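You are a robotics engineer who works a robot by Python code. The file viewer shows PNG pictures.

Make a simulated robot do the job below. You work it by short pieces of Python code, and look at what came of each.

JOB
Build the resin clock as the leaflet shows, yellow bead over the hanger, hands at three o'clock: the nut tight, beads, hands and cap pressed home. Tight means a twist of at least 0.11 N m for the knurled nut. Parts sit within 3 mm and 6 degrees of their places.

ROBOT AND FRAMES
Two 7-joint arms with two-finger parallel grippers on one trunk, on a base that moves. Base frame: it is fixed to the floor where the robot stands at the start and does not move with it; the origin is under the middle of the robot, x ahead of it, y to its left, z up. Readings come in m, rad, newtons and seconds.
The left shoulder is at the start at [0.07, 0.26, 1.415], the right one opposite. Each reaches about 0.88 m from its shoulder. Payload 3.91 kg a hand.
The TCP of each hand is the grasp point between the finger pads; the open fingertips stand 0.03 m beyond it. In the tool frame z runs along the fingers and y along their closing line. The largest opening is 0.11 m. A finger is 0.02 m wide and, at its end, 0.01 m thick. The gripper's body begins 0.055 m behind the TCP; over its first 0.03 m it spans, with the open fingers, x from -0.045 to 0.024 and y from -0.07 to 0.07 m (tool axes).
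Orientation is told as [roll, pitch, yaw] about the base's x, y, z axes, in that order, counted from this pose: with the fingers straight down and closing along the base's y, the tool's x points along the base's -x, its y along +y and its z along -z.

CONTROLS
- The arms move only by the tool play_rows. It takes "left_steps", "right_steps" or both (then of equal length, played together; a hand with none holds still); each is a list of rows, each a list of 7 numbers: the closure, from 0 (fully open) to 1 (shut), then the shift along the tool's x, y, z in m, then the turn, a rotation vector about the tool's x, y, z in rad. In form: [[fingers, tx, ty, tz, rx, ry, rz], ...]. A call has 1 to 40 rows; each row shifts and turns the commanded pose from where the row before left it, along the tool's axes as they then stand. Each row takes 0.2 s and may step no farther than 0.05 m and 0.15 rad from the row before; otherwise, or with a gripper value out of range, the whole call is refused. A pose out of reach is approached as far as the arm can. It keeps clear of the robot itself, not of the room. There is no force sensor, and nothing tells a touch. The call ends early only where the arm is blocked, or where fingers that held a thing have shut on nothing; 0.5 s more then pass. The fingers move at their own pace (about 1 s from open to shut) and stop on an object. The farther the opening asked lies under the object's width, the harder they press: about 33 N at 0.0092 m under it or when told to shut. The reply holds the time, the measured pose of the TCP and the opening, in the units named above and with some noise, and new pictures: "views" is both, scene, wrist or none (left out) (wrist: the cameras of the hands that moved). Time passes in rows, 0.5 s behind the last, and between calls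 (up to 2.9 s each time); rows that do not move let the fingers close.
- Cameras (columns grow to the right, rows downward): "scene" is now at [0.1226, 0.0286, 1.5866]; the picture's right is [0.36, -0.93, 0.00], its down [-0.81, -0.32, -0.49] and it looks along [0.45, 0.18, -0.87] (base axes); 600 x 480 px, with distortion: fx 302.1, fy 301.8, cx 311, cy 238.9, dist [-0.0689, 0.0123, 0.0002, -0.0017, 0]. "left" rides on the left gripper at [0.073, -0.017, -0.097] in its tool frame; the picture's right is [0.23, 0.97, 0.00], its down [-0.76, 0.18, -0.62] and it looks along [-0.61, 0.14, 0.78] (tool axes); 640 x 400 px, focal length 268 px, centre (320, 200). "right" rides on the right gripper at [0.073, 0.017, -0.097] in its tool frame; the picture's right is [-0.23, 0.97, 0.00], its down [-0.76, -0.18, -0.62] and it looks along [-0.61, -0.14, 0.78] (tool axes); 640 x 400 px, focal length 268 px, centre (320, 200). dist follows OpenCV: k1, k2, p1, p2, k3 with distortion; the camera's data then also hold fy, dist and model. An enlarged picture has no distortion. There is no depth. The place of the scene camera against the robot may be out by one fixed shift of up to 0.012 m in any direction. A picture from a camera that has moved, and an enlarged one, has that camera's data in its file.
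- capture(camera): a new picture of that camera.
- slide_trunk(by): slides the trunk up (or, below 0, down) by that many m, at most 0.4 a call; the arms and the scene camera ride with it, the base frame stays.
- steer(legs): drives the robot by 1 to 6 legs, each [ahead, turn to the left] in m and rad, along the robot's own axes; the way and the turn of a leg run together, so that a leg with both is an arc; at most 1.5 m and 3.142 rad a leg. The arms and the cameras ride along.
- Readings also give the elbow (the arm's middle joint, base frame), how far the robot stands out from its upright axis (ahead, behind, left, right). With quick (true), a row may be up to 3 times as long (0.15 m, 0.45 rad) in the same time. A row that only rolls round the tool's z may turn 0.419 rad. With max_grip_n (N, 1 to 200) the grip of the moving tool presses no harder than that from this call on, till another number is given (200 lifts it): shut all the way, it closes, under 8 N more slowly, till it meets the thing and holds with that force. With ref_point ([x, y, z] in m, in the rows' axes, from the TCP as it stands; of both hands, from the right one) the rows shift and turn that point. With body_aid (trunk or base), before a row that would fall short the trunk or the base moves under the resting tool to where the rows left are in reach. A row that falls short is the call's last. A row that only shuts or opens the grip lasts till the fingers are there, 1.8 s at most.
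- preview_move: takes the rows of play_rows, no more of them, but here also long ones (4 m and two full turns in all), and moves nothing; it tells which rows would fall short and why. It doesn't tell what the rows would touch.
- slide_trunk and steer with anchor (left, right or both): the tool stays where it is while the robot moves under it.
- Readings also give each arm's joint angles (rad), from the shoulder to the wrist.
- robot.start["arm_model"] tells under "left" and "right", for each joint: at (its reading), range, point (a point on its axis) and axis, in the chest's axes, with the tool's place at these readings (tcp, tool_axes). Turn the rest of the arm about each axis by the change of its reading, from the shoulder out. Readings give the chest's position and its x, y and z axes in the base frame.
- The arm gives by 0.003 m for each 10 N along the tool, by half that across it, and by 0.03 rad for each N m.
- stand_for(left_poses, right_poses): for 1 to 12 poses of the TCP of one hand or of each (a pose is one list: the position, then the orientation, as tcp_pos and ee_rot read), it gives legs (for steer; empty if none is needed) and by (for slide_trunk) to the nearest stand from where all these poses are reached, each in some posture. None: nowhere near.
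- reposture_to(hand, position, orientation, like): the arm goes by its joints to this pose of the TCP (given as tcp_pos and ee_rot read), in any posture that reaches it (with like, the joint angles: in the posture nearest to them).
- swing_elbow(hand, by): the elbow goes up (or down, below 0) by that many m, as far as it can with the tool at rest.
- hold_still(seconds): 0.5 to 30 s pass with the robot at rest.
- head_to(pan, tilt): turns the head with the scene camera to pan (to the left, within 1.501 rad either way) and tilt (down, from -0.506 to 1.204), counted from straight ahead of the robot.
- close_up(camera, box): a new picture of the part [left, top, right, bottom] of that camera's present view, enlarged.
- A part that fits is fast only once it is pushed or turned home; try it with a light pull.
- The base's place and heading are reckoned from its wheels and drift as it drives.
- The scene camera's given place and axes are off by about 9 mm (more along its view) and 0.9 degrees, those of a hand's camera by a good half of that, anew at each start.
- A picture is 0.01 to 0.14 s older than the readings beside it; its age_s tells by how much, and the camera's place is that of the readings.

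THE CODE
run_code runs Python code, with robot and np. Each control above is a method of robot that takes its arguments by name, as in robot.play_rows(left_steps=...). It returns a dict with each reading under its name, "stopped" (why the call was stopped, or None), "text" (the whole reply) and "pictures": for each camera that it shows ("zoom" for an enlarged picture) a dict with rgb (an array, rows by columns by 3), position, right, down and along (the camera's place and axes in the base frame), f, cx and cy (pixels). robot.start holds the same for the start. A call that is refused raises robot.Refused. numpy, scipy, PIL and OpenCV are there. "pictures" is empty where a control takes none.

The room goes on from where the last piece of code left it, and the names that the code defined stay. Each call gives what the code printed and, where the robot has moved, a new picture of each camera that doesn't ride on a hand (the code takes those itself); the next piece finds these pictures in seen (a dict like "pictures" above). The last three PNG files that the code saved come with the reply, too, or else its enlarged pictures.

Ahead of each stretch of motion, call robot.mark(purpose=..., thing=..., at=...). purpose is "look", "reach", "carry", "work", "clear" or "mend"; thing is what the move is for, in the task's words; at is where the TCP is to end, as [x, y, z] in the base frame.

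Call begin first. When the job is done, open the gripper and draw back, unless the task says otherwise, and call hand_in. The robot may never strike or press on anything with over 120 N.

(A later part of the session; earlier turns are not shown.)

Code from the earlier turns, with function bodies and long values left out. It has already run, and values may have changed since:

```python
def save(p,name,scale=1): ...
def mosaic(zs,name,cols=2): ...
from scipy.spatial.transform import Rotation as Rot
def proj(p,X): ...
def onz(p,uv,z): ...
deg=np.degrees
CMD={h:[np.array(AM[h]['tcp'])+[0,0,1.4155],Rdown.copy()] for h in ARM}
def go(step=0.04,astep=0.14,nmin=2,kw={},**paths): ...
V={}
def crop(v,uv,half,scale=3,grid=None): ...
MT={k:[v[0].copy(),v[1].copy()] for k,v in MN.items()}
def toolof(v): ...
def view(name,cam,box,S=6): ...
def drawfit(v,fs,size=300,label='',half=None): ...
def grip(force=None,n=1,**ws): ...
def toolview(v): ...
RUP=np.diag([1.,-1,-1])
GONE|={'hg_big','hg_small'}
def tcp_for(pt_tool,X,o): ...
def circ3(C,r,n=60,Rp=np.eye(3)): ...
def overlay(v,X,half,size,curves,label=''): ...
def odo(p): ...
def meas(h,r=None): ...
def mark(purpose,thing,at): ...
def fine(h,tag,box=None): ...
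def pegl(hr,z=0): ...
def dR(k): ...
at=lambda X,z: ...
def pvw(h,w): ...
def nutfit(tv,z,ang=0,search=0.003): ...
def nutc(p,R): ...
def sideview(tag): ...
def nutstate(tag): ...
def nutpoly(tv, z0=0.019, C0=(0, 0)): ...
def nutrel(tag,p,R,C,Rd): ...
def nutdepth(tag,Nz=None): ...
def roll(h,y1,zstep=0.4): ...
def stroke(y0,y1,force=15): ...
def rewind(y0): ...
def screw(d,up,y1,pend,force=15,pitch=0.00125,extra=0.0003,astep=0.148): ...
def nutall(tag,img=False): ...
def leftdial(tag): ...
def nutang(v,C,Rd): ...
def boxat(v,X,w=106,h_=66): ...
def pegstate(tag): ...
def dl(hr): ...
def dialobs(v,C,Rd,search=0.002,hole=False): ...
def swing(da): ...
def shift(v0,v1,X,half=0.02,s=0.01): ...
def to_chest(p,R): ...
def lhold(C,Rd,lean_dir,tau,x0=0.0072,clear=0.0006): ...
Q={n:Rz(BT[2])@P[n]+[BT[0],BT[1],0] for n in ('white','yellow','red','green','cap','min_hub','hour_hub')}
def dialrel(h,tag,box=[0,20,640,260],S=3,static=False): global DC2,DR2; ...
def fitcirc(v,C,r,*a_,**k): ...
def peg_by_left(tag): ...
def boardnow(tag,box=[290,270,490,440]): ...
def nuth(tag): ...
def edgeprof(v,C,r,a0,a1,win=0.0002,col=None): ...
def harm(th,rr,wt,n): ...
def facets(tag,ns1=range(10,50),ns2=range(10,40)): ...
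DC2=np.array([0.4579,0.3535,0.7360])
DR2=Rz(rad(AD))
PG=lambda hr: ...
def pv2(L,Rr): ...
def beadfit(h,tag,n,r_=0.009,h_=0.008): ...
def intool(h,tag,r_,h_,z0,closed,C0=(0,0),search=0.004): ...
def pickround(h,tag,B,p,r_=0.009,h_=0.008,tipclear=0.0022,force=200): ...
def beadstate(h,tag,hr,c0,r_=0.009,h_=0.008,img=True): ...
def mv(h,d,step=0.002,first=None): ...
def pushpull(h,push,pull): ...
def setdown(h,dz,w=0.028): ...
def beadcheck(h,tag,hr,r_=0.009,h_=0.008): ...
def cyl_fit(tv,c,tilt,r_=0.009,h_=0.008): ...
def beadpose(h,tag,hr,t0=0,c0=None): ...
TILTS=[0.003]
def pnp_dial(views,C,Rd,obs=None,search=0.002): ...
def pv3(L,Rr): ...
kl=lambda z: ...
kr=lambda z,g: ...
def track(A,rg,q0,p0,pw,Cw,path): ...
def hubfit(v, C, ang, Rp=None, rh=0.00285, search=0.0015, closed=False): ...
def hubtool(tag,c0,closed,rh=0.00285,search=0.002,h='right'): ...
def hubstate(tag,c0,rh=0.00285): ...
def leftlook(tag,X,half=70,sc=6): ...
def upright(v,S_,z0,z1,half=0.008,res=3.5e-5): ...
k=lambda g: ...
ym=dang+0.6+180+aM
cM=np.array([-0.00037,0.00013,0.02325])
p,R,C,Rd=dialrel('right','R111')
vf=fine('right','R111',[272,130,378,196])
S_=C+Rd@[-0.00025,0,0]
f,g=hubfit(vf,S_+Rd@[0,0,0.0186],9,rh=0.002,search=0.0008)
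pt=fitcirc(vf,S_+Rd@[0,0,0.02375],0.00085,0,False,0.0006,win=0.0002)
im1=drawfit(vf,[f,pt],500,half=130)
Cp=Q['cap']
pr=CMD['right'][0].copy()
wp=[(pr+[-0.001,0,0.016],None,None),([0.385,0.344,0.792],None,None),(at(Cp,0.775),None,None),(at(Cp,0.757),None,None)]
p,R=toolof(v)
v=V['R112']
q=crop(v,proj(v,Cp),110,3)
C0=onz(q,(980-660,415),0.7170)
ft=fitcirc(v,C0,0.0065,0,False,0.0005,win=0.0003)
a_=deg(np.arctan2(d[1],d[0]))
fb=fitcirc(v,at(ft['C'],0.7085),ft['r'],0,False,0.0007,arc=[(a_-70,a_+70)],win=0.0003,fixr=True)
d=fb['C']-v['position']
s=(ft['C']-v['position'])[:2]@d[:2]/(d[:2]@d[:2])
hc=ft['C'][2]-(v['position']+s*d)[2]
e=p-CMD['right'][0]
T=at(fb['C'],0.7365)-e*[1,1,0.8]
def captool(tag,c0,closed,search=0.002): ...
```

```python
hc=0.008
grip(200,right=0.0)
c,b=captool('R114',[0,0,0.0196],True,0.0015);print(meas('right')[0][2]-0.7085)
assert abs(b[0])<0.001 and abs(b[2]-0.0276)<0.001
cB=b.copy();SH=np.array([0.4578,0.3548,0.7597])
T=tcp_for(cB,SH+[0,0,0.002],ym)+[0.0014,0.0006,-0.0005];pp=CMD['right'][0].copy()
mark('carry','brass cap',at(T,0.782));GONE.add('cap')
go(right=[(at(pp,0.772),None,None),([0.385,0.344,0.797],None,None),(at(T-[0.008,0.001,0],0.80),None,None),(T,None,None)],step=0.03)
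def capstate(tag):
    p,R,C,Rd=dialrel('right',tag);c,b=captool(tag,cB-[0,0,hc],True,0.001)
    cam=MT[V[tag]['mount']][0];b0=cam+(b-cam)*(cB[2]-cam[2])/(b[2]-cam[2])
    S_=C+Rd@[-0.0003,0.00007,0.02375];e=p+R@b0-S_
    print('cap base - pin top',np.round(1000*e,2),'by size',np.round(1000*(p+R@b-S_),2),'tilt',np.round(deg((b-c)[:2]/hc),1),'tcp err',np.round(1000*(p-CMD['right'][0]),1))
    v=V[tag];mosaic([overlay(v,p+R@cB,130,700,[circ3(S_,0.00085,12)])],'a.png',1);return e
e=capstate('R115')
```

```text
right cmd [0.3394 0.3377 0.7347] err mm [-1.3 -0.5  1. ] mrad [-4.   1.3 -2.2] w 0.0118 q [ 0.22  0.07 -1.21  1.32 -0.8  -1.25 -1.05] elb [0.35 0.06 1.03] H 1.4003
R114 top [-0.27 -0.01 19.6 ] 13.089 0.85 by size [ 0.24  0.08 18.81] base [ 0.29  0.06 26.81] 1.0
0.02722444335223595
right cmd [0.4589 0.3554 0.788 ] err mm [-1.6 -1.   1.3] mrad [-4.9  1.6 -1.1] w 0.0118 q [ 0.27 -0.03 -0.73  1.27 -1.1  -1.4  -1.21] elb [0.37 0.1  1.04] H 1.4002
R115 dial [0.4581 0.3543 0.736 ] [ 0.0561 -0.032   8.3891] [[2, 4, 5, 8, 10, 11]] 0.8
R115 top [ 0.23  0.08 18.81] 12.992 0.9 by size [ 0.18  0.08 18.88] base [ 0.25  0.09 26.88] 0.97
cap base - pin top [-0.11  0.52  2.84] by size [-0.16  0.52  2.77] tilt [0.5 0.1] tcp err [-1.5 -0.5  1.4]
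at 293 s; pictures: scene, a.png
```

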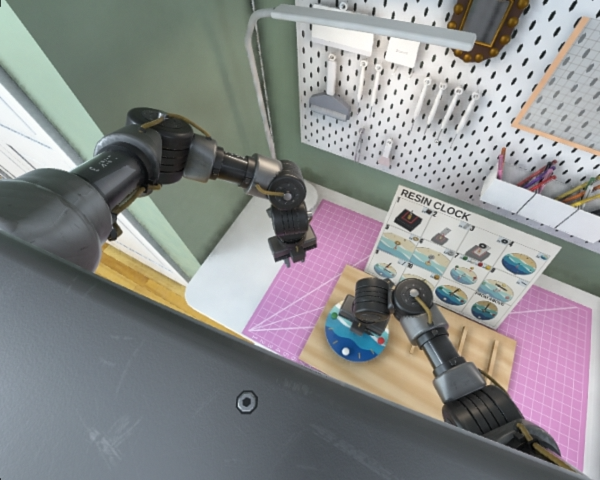

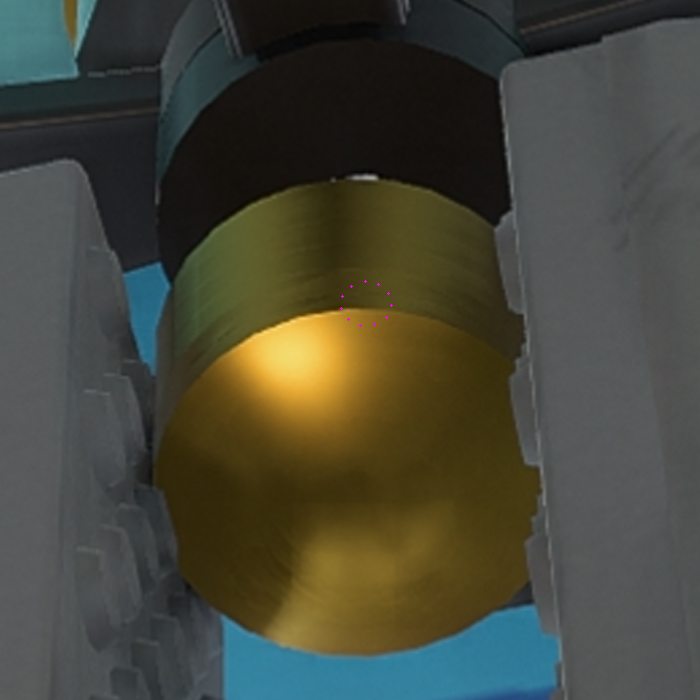

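```python
cam=MT[V['R115']['mount']][0];cB=cam+(cB-cam)*(0.0270-cam[2])/(cB[2]-cam[2])
mv('right',[0.0002,-0.0005,-0.0022],step=0.002)
e=capstate('R116')
```

```text
right cmd [0.4591 0.3549 0.7858] err mm [-0.4  0.9  1.7] mrad [-5.5  0.6 -0.5] w 0.0118 q [ 0.28 -0.03 -0.75  1.26 -1.09 -1.39 -1.22] elb [0.37 0.1  1.05] H 1.4002
R116 dial [0.4582 0.3542 0.7366] [0.0243 0.0142 8.4348] [[2, 4, 5, 8, 10, 11]] 0.7
R116 top [ 0.09  0.07 19.  ] 13.036 0.96 by size [ 0.29  0.11 18.69] base [ 0.34  0.09 26.69] 1.0
cap base - pin top [0.84 1.44 0.4 ] by size [1.03 1.43 0.71] tilt [ 0.4 -0.1] tcp err [-0.5  0.9  2. ]
at 294 s; pictures: scene, a.png
```

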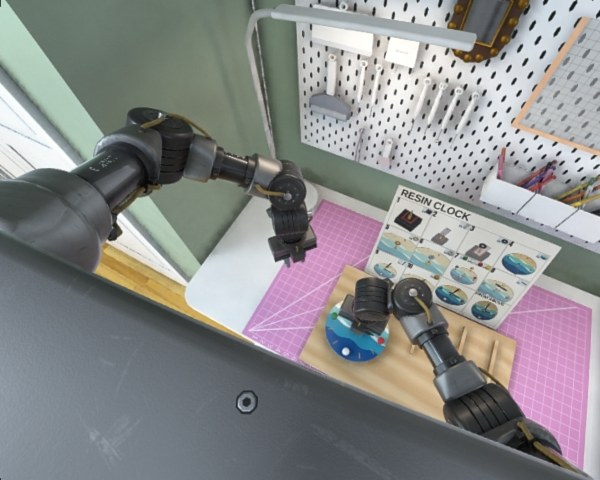

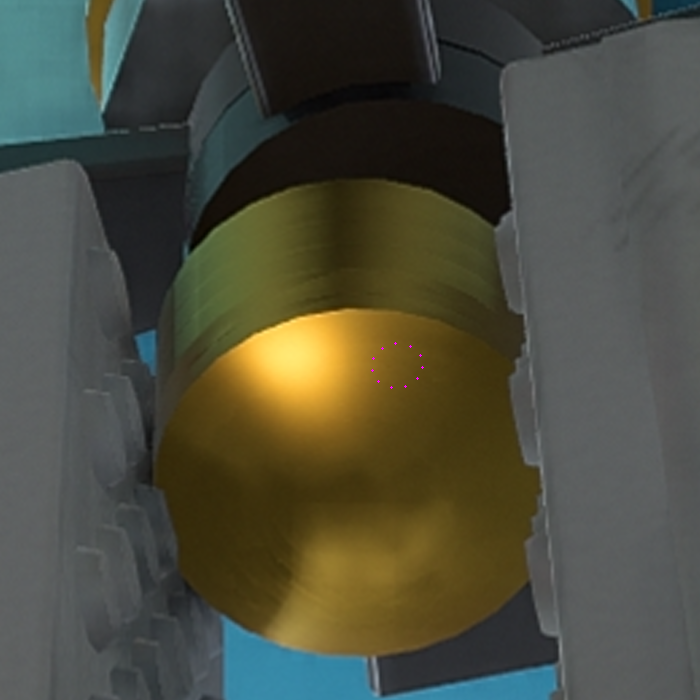

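```python
mv('right',[-0.00065,-0.0011,-0.0019],step=0.0012,first=-0.0001)
e=capstate('R117')
```

```text
right cmd [0.4585 0.3538 0.7839] err mm [-0.2  1.3  2.6] mrad [-1.5 -0.7 -1.1] w 0.0118 q [ 0.27 -0.02 -0.75  1.26 -1.08 -1.38 -1.22] elb [0.37 0.1  1.04] H 1.3994
R117 dial [0.4589 0.3541 0.7359] [ 0.0318 -0.0241  8.4143] [[2, 4, 5, 8, 10, 11]] 0.7
R117 top [ 0.09  0.07 19.  ] 13.039 0.94 by size [ 0.32  0.11 18.65] base [ 0.37  0.09 26.65] 1.0
cap base - pin top [-0.01  0.97  0.26] by size [0.2  0.97 0.61] tilt [ 0.4 -0.2] tcp err [-0.1  1.3  3. ]
at 295 s; pictures: scene, a.png
```

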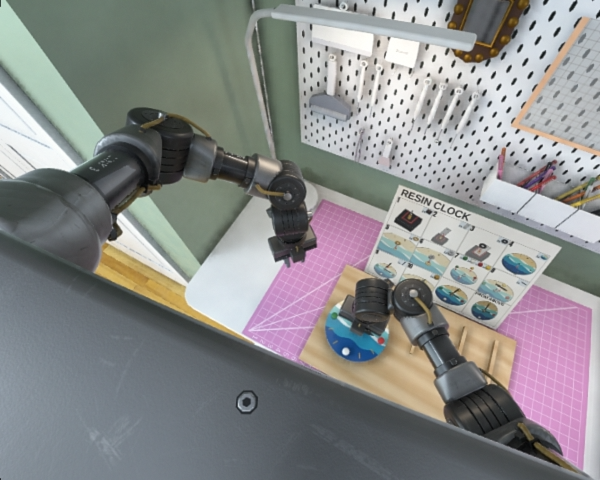

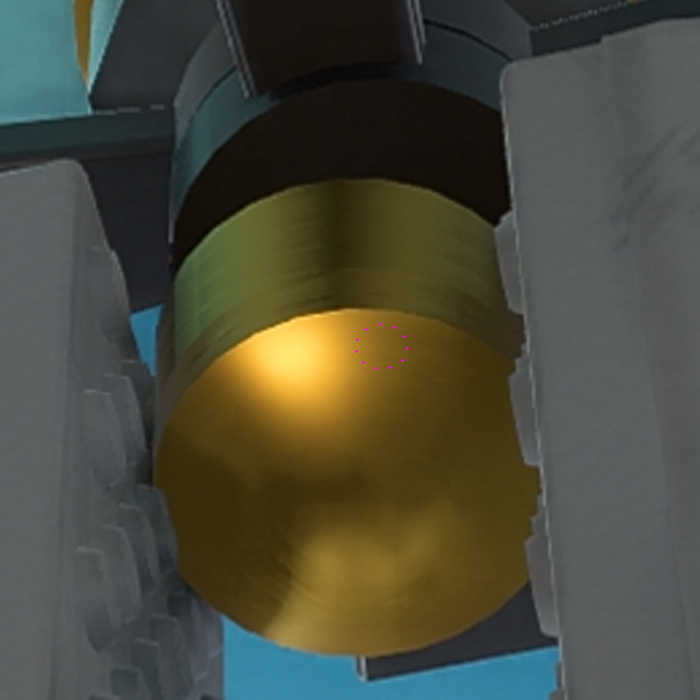

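```python
mv('right',[0.0001,-0.0007,0.0004],step=0.0012)
e=capstate('R118')
```

```text
right cmd [0.4586 0.3531 0.7843] err mm [-1.6  0.3  0.8] mrad [-1.   0.9 -1.7] w 0.0118 q [ 0.27 -0.02 -0.75  1.26 -1.08 -1.38 -1.22] elb [0.37 0.09 1.04] H 1.3999
R118 dial [0.4573 0.3537 0.7365] [ 0.1274 -0.0404  8.3752] [[2, 4, 5, 8, 10, 11]] 0.7
R118 top [ 0.09  0.06 19.  ] 13.041 0.95 by size [ 0.32  0.1  18.64] base [ 0.37  0.09 26.64] 0.93
cap base - pin top [ 0.19 -0.41 -1.91] by size [ 0.41 -0.41 -1.55] tilt [ 0.4 -0.1] tcp err [-1.5  0.2  1. ]
at 295 s; pictures: scene, a.png
```

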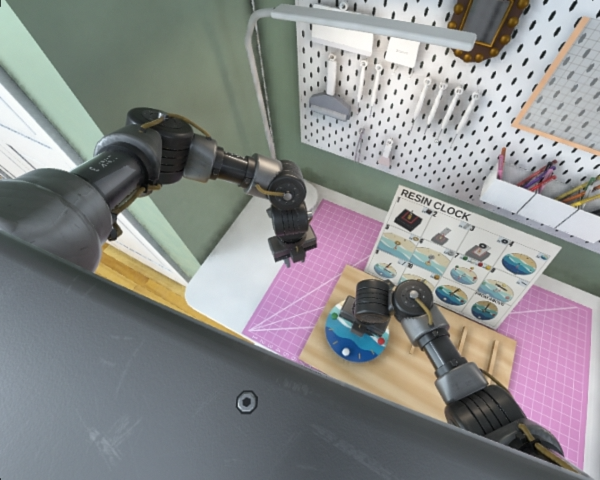

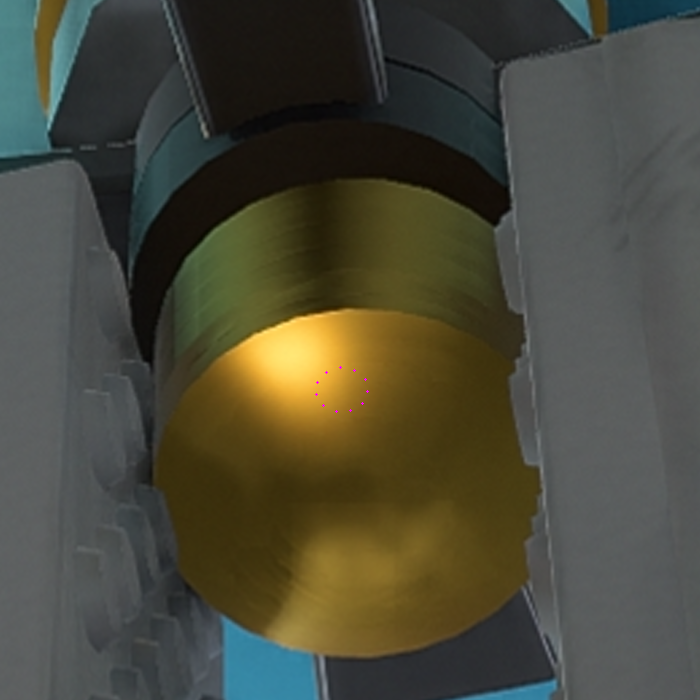

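```python
mark('work','brass cap',CMD['right'][0]-[0,0,0.003])
mv('right',[0.0,0.0005,-0.0069],step=0.002,first=-0.0012)
e=capstate('R119')
```

```text
right cmd [0.4586 0.3536 0.7774] err mm [ 0.2 -0.1  5.1] mrad [-3.3 -1.8  0.1] w 0.0118 q [ 0.28 -0.01 -0.78  1.25 -1.06 -1.36 -1.22] elb [0.37 0.09 1.04] H 1.4001
R119 dial [0.4587 0.3536 0.7365] [0.0573 0.0045 8.427 ] [[2, 4, 5, 8, 10, 11]] 0.8
R119 top [ 0.08  0.07 19.  ] 13.044 0.91 by size [ 0.33  0.12 18.62] base [ 0.38  0.1  26.62] 0.83
cap base - pin top [ 0.23 -0.   -4.6 ] by size [ 0.47 -0.   -4.21] tilt [ 0.3 -0.1] tcp err [-0.1  0.1  5.3]
at 297 s; pictures: scene, a.png
```

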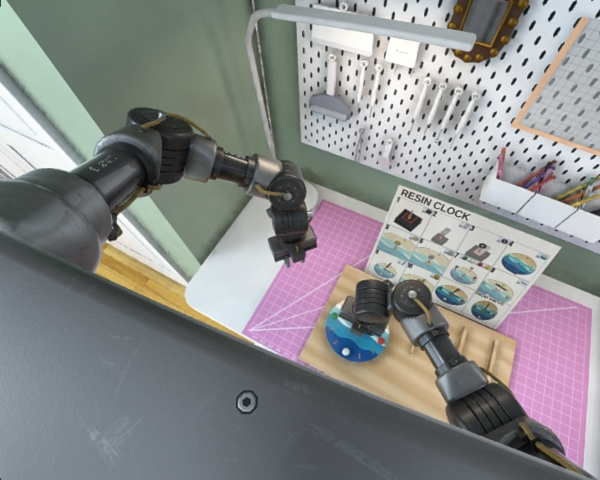

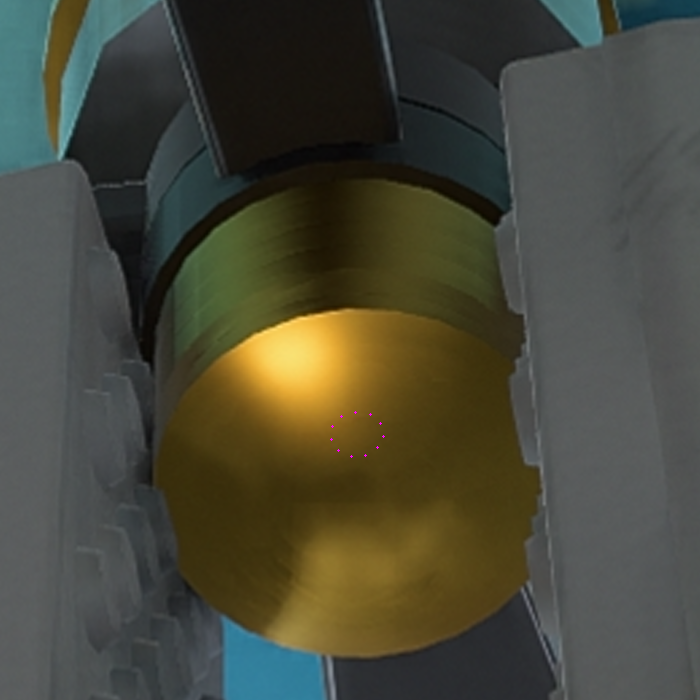

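```python
pushpull('right',0.0007,0.0068)
TILTS[0]=0.02
e=capstate('R120')
```

```text
right cmd [0.4586 0.3536 0.7842] err mm [-0.9 -0.1  1.1] mrad [-2.9  0.2 -1.6] w 0.0118 q [ 0.27 -0.02 -0.75  1.26 -1.09 -1.38 -1.21] elb [0.37 0.09 1.04] H 1.3995
R120 dial [0.4575 0.3535 0.7395] [0.1044 0.1643 8.3967] [[2, 4, 5, 8, 10, 11]] 0.8
R120 top [ 0.08  0.06 19.  ] 13.048 0.92 by size [ 0.35  0.11 18.58] base [ 0.4   0.1  26.58] 0.83
cap base - pin top [ 0.18 -0.   -4.62] by size [ 0.44 -0.01 -4.2 ] tilt [ 0.3 -0.1] tcp err [-1.2  0.   1.4]
at 298 s; pictures: scene, a.png
```

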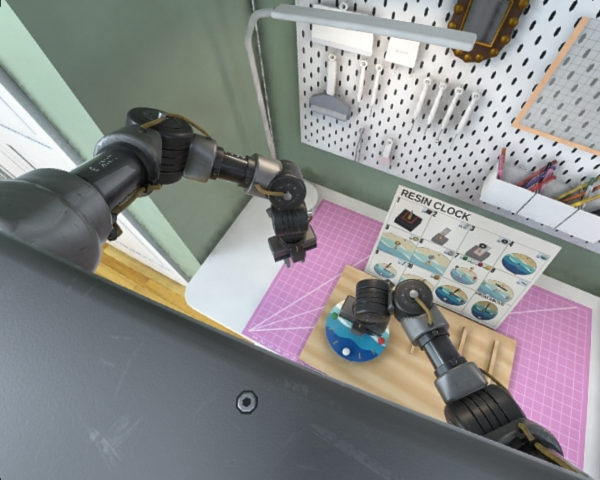

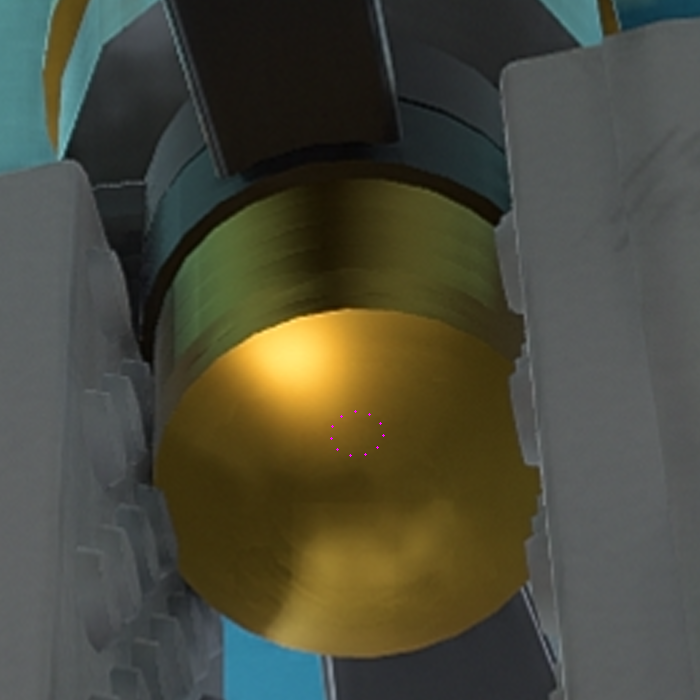

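```python
mark('clear','brass cap',[0.44,0.17,0.88])
setdown('right',0.0041,0.03)
TILTS[0]=0.01
p,R,C,Rd=dialrel('right','R121')
pr=CMD['right'][0].copy()
go(right=[(pr+[0,0,0.025],None,None),([0.452,0.30,0.85],None,0.05),([0.44,0.17,0.88],180,0.06)])
w=robot.capture(camera='right')['pictures']['right'];u=proj(w,DC2+(odo(DC2)-DC2));print(u)
v=view('R122','right',[max(0,int(u[0]-150)),max(0,int(u[1]-130)),int(u[0]+130),int(u[1]+130)],S=4)
vs=view('S59','scene',[300,280,420,380])
save(v,'a.png');save(vs,'b.png')
```

```text
right cmd [0.4586 0.3536 0.7801] err mm [-2.4 -0.8  0.5] mrad [-4.9 -2.3 -1.6] w 0.0303 q [ 0.28 -0.01 -0.78  1.25 -1.05 -1.36 -1.22] elb [0.38 0.09 1.04] H 1.3995
R121 dial [0.4573 0.3531 0.7359] [0.0524 0.0361 8.3714] [[2, 4, 8, 10, 11]] 1.3
right cmd [0.44 0.17 0.88] err mm [-1.8  1.2  1.3] mrad [ 1.6  0.6 -0.9] w 0.0599 q [-0.32 -0.14 -0.01  2.1  -0.56 -1.82 -2.35] elb [0.16 0.06 1.04] H 1.3991
[127.3427 119.1758]
at 302 s; pictures: scene, a.png, b.png
```

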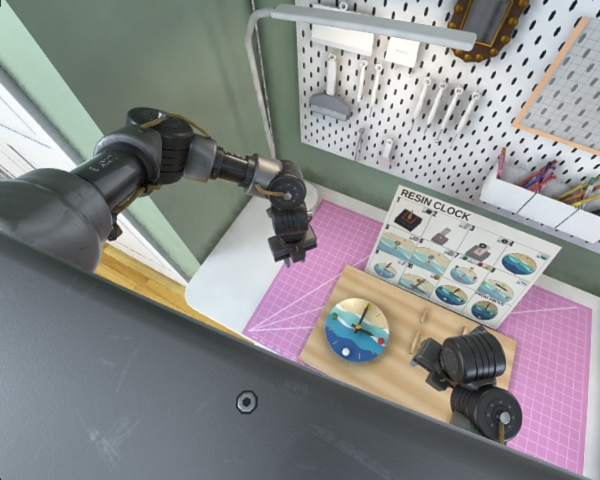

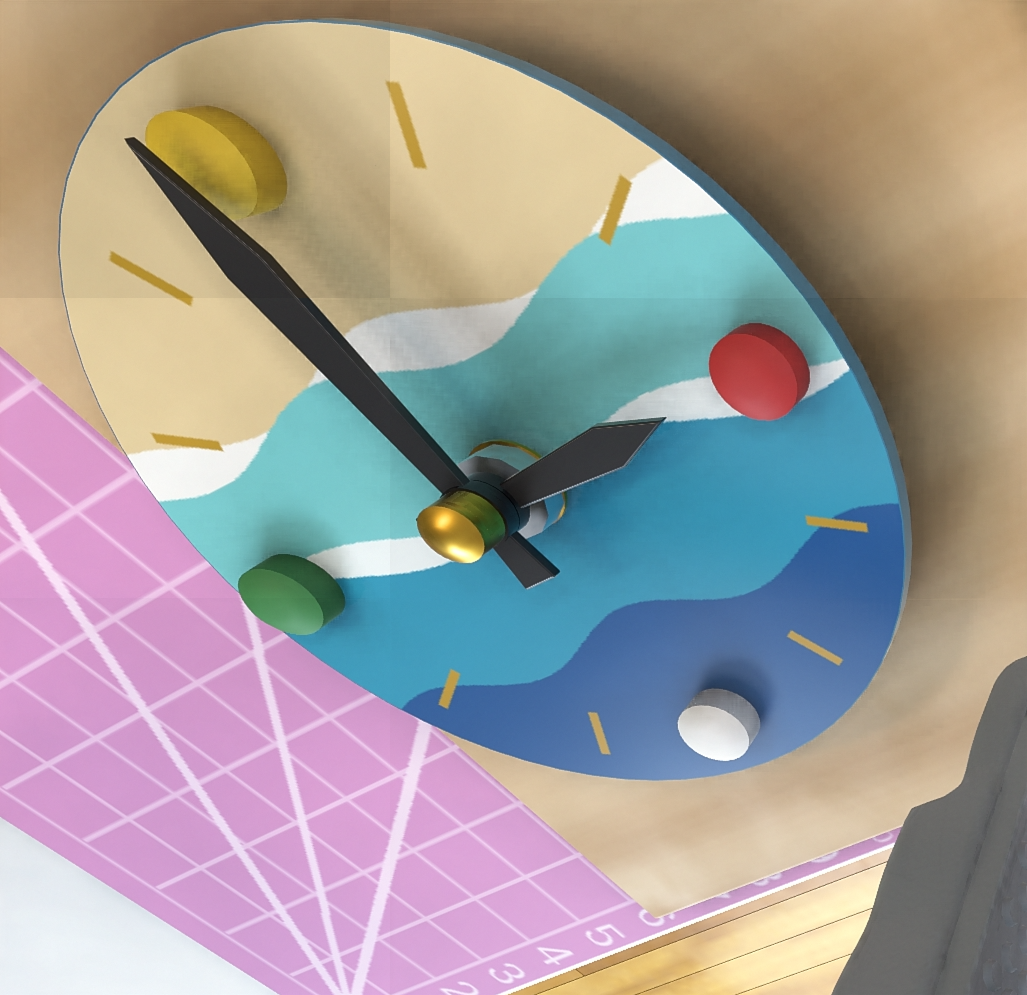

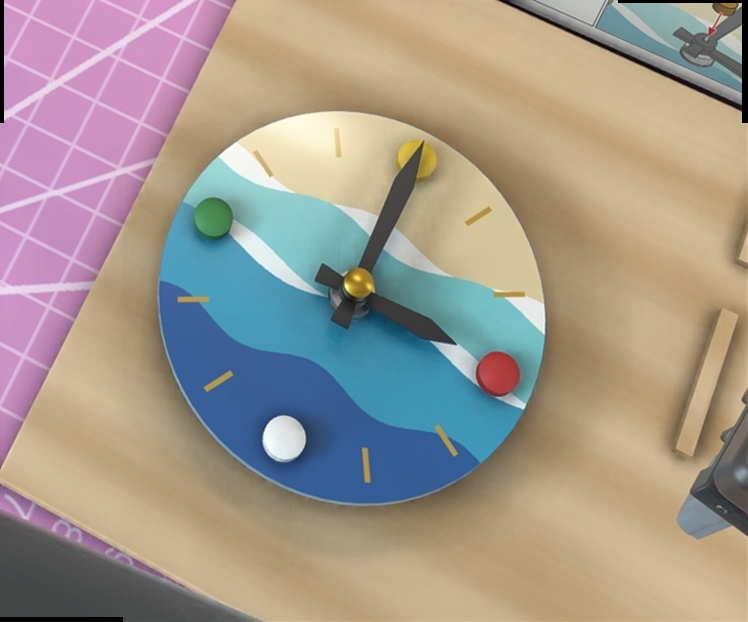

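```python
v=V['R122'];C,Rd,k,e=pnp_dial([v],DC2,DR2,search=0.004);C,Rd,k,e=pnp_dial([v],C,Rd,search=0.001);print(C,Rot.from_matrix(Rd).as_euler('xyz',degrees=True),k,e)
for hr in (12,3,6,9):
    X=C+Rd@pegl(hr,0.004);f=fitcirc(v,X,0.009,0.008,False,0.001,Rd);print(hr,np.round(1000*(f['C']-X),2),round(2000*f['r'],2),round(f['inl'],2))
for n,u,z in (('minute',(125,139),0.0172),('hour',(662,420),0.0122)):
    d=Rd.T@(onz(v,u,C[2]+z)-C);print(n,round(1000*np.linalg.norm(d[:2]),1),round(deg(np.arctan2(d[1],d[0])),2))
vl=view('S60','scene',[360,180,566,330],S=6);save(vl,'a.png')
save(crop(v,(480,500),110,4),'b.png')
```

```text
[0.4569 0.3547 0.7355] [ 0.1372 -0.0613  8.4334] [[1, 2, 4, 5, 7, 8, 10, 11]] 2.224902630788108
12 [ 0.1  -0.04 -0.  ] 17.95 0.73
3 [-0.07 -0.05 -0.  ] 17.99 1.0
6 [-0.24  0.11  0.  ] 18.15 0.93
9 [-0.07  0.13  0.  ] 18.01 0.98
minute 77.5 0.56
hour 49.6 -89.32
at 302 s; pictures: a.png, b.png
```

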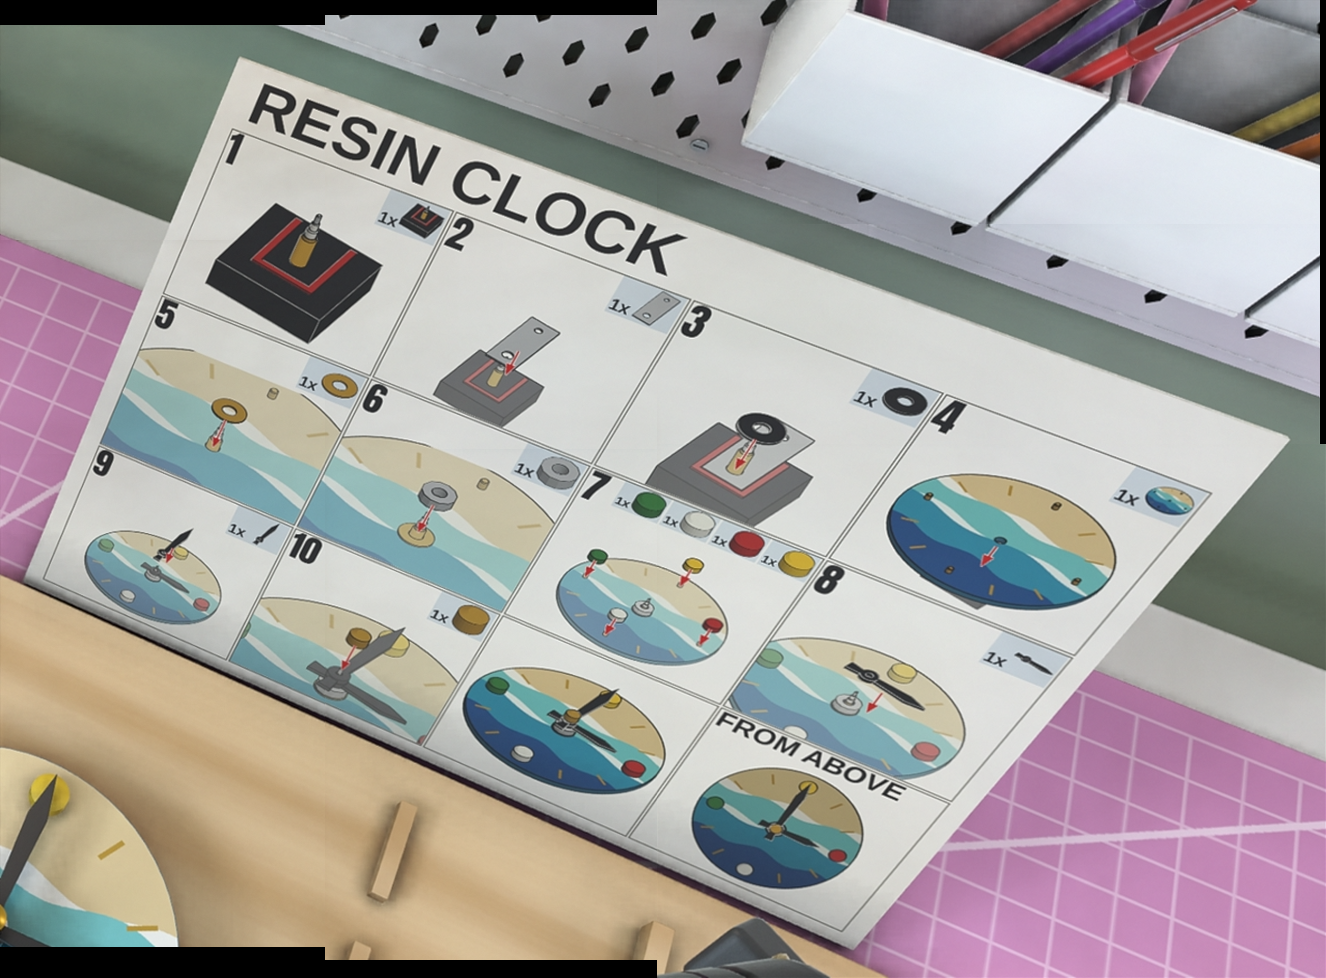

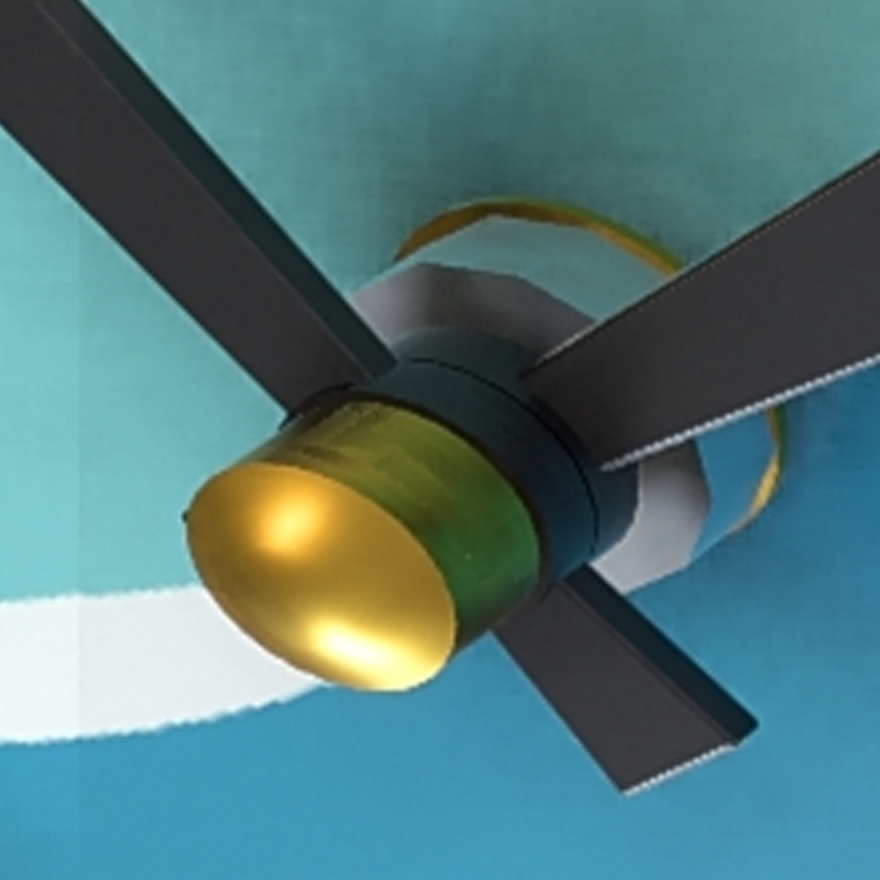

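Request:
hand_in()

```text
Handed in.
```

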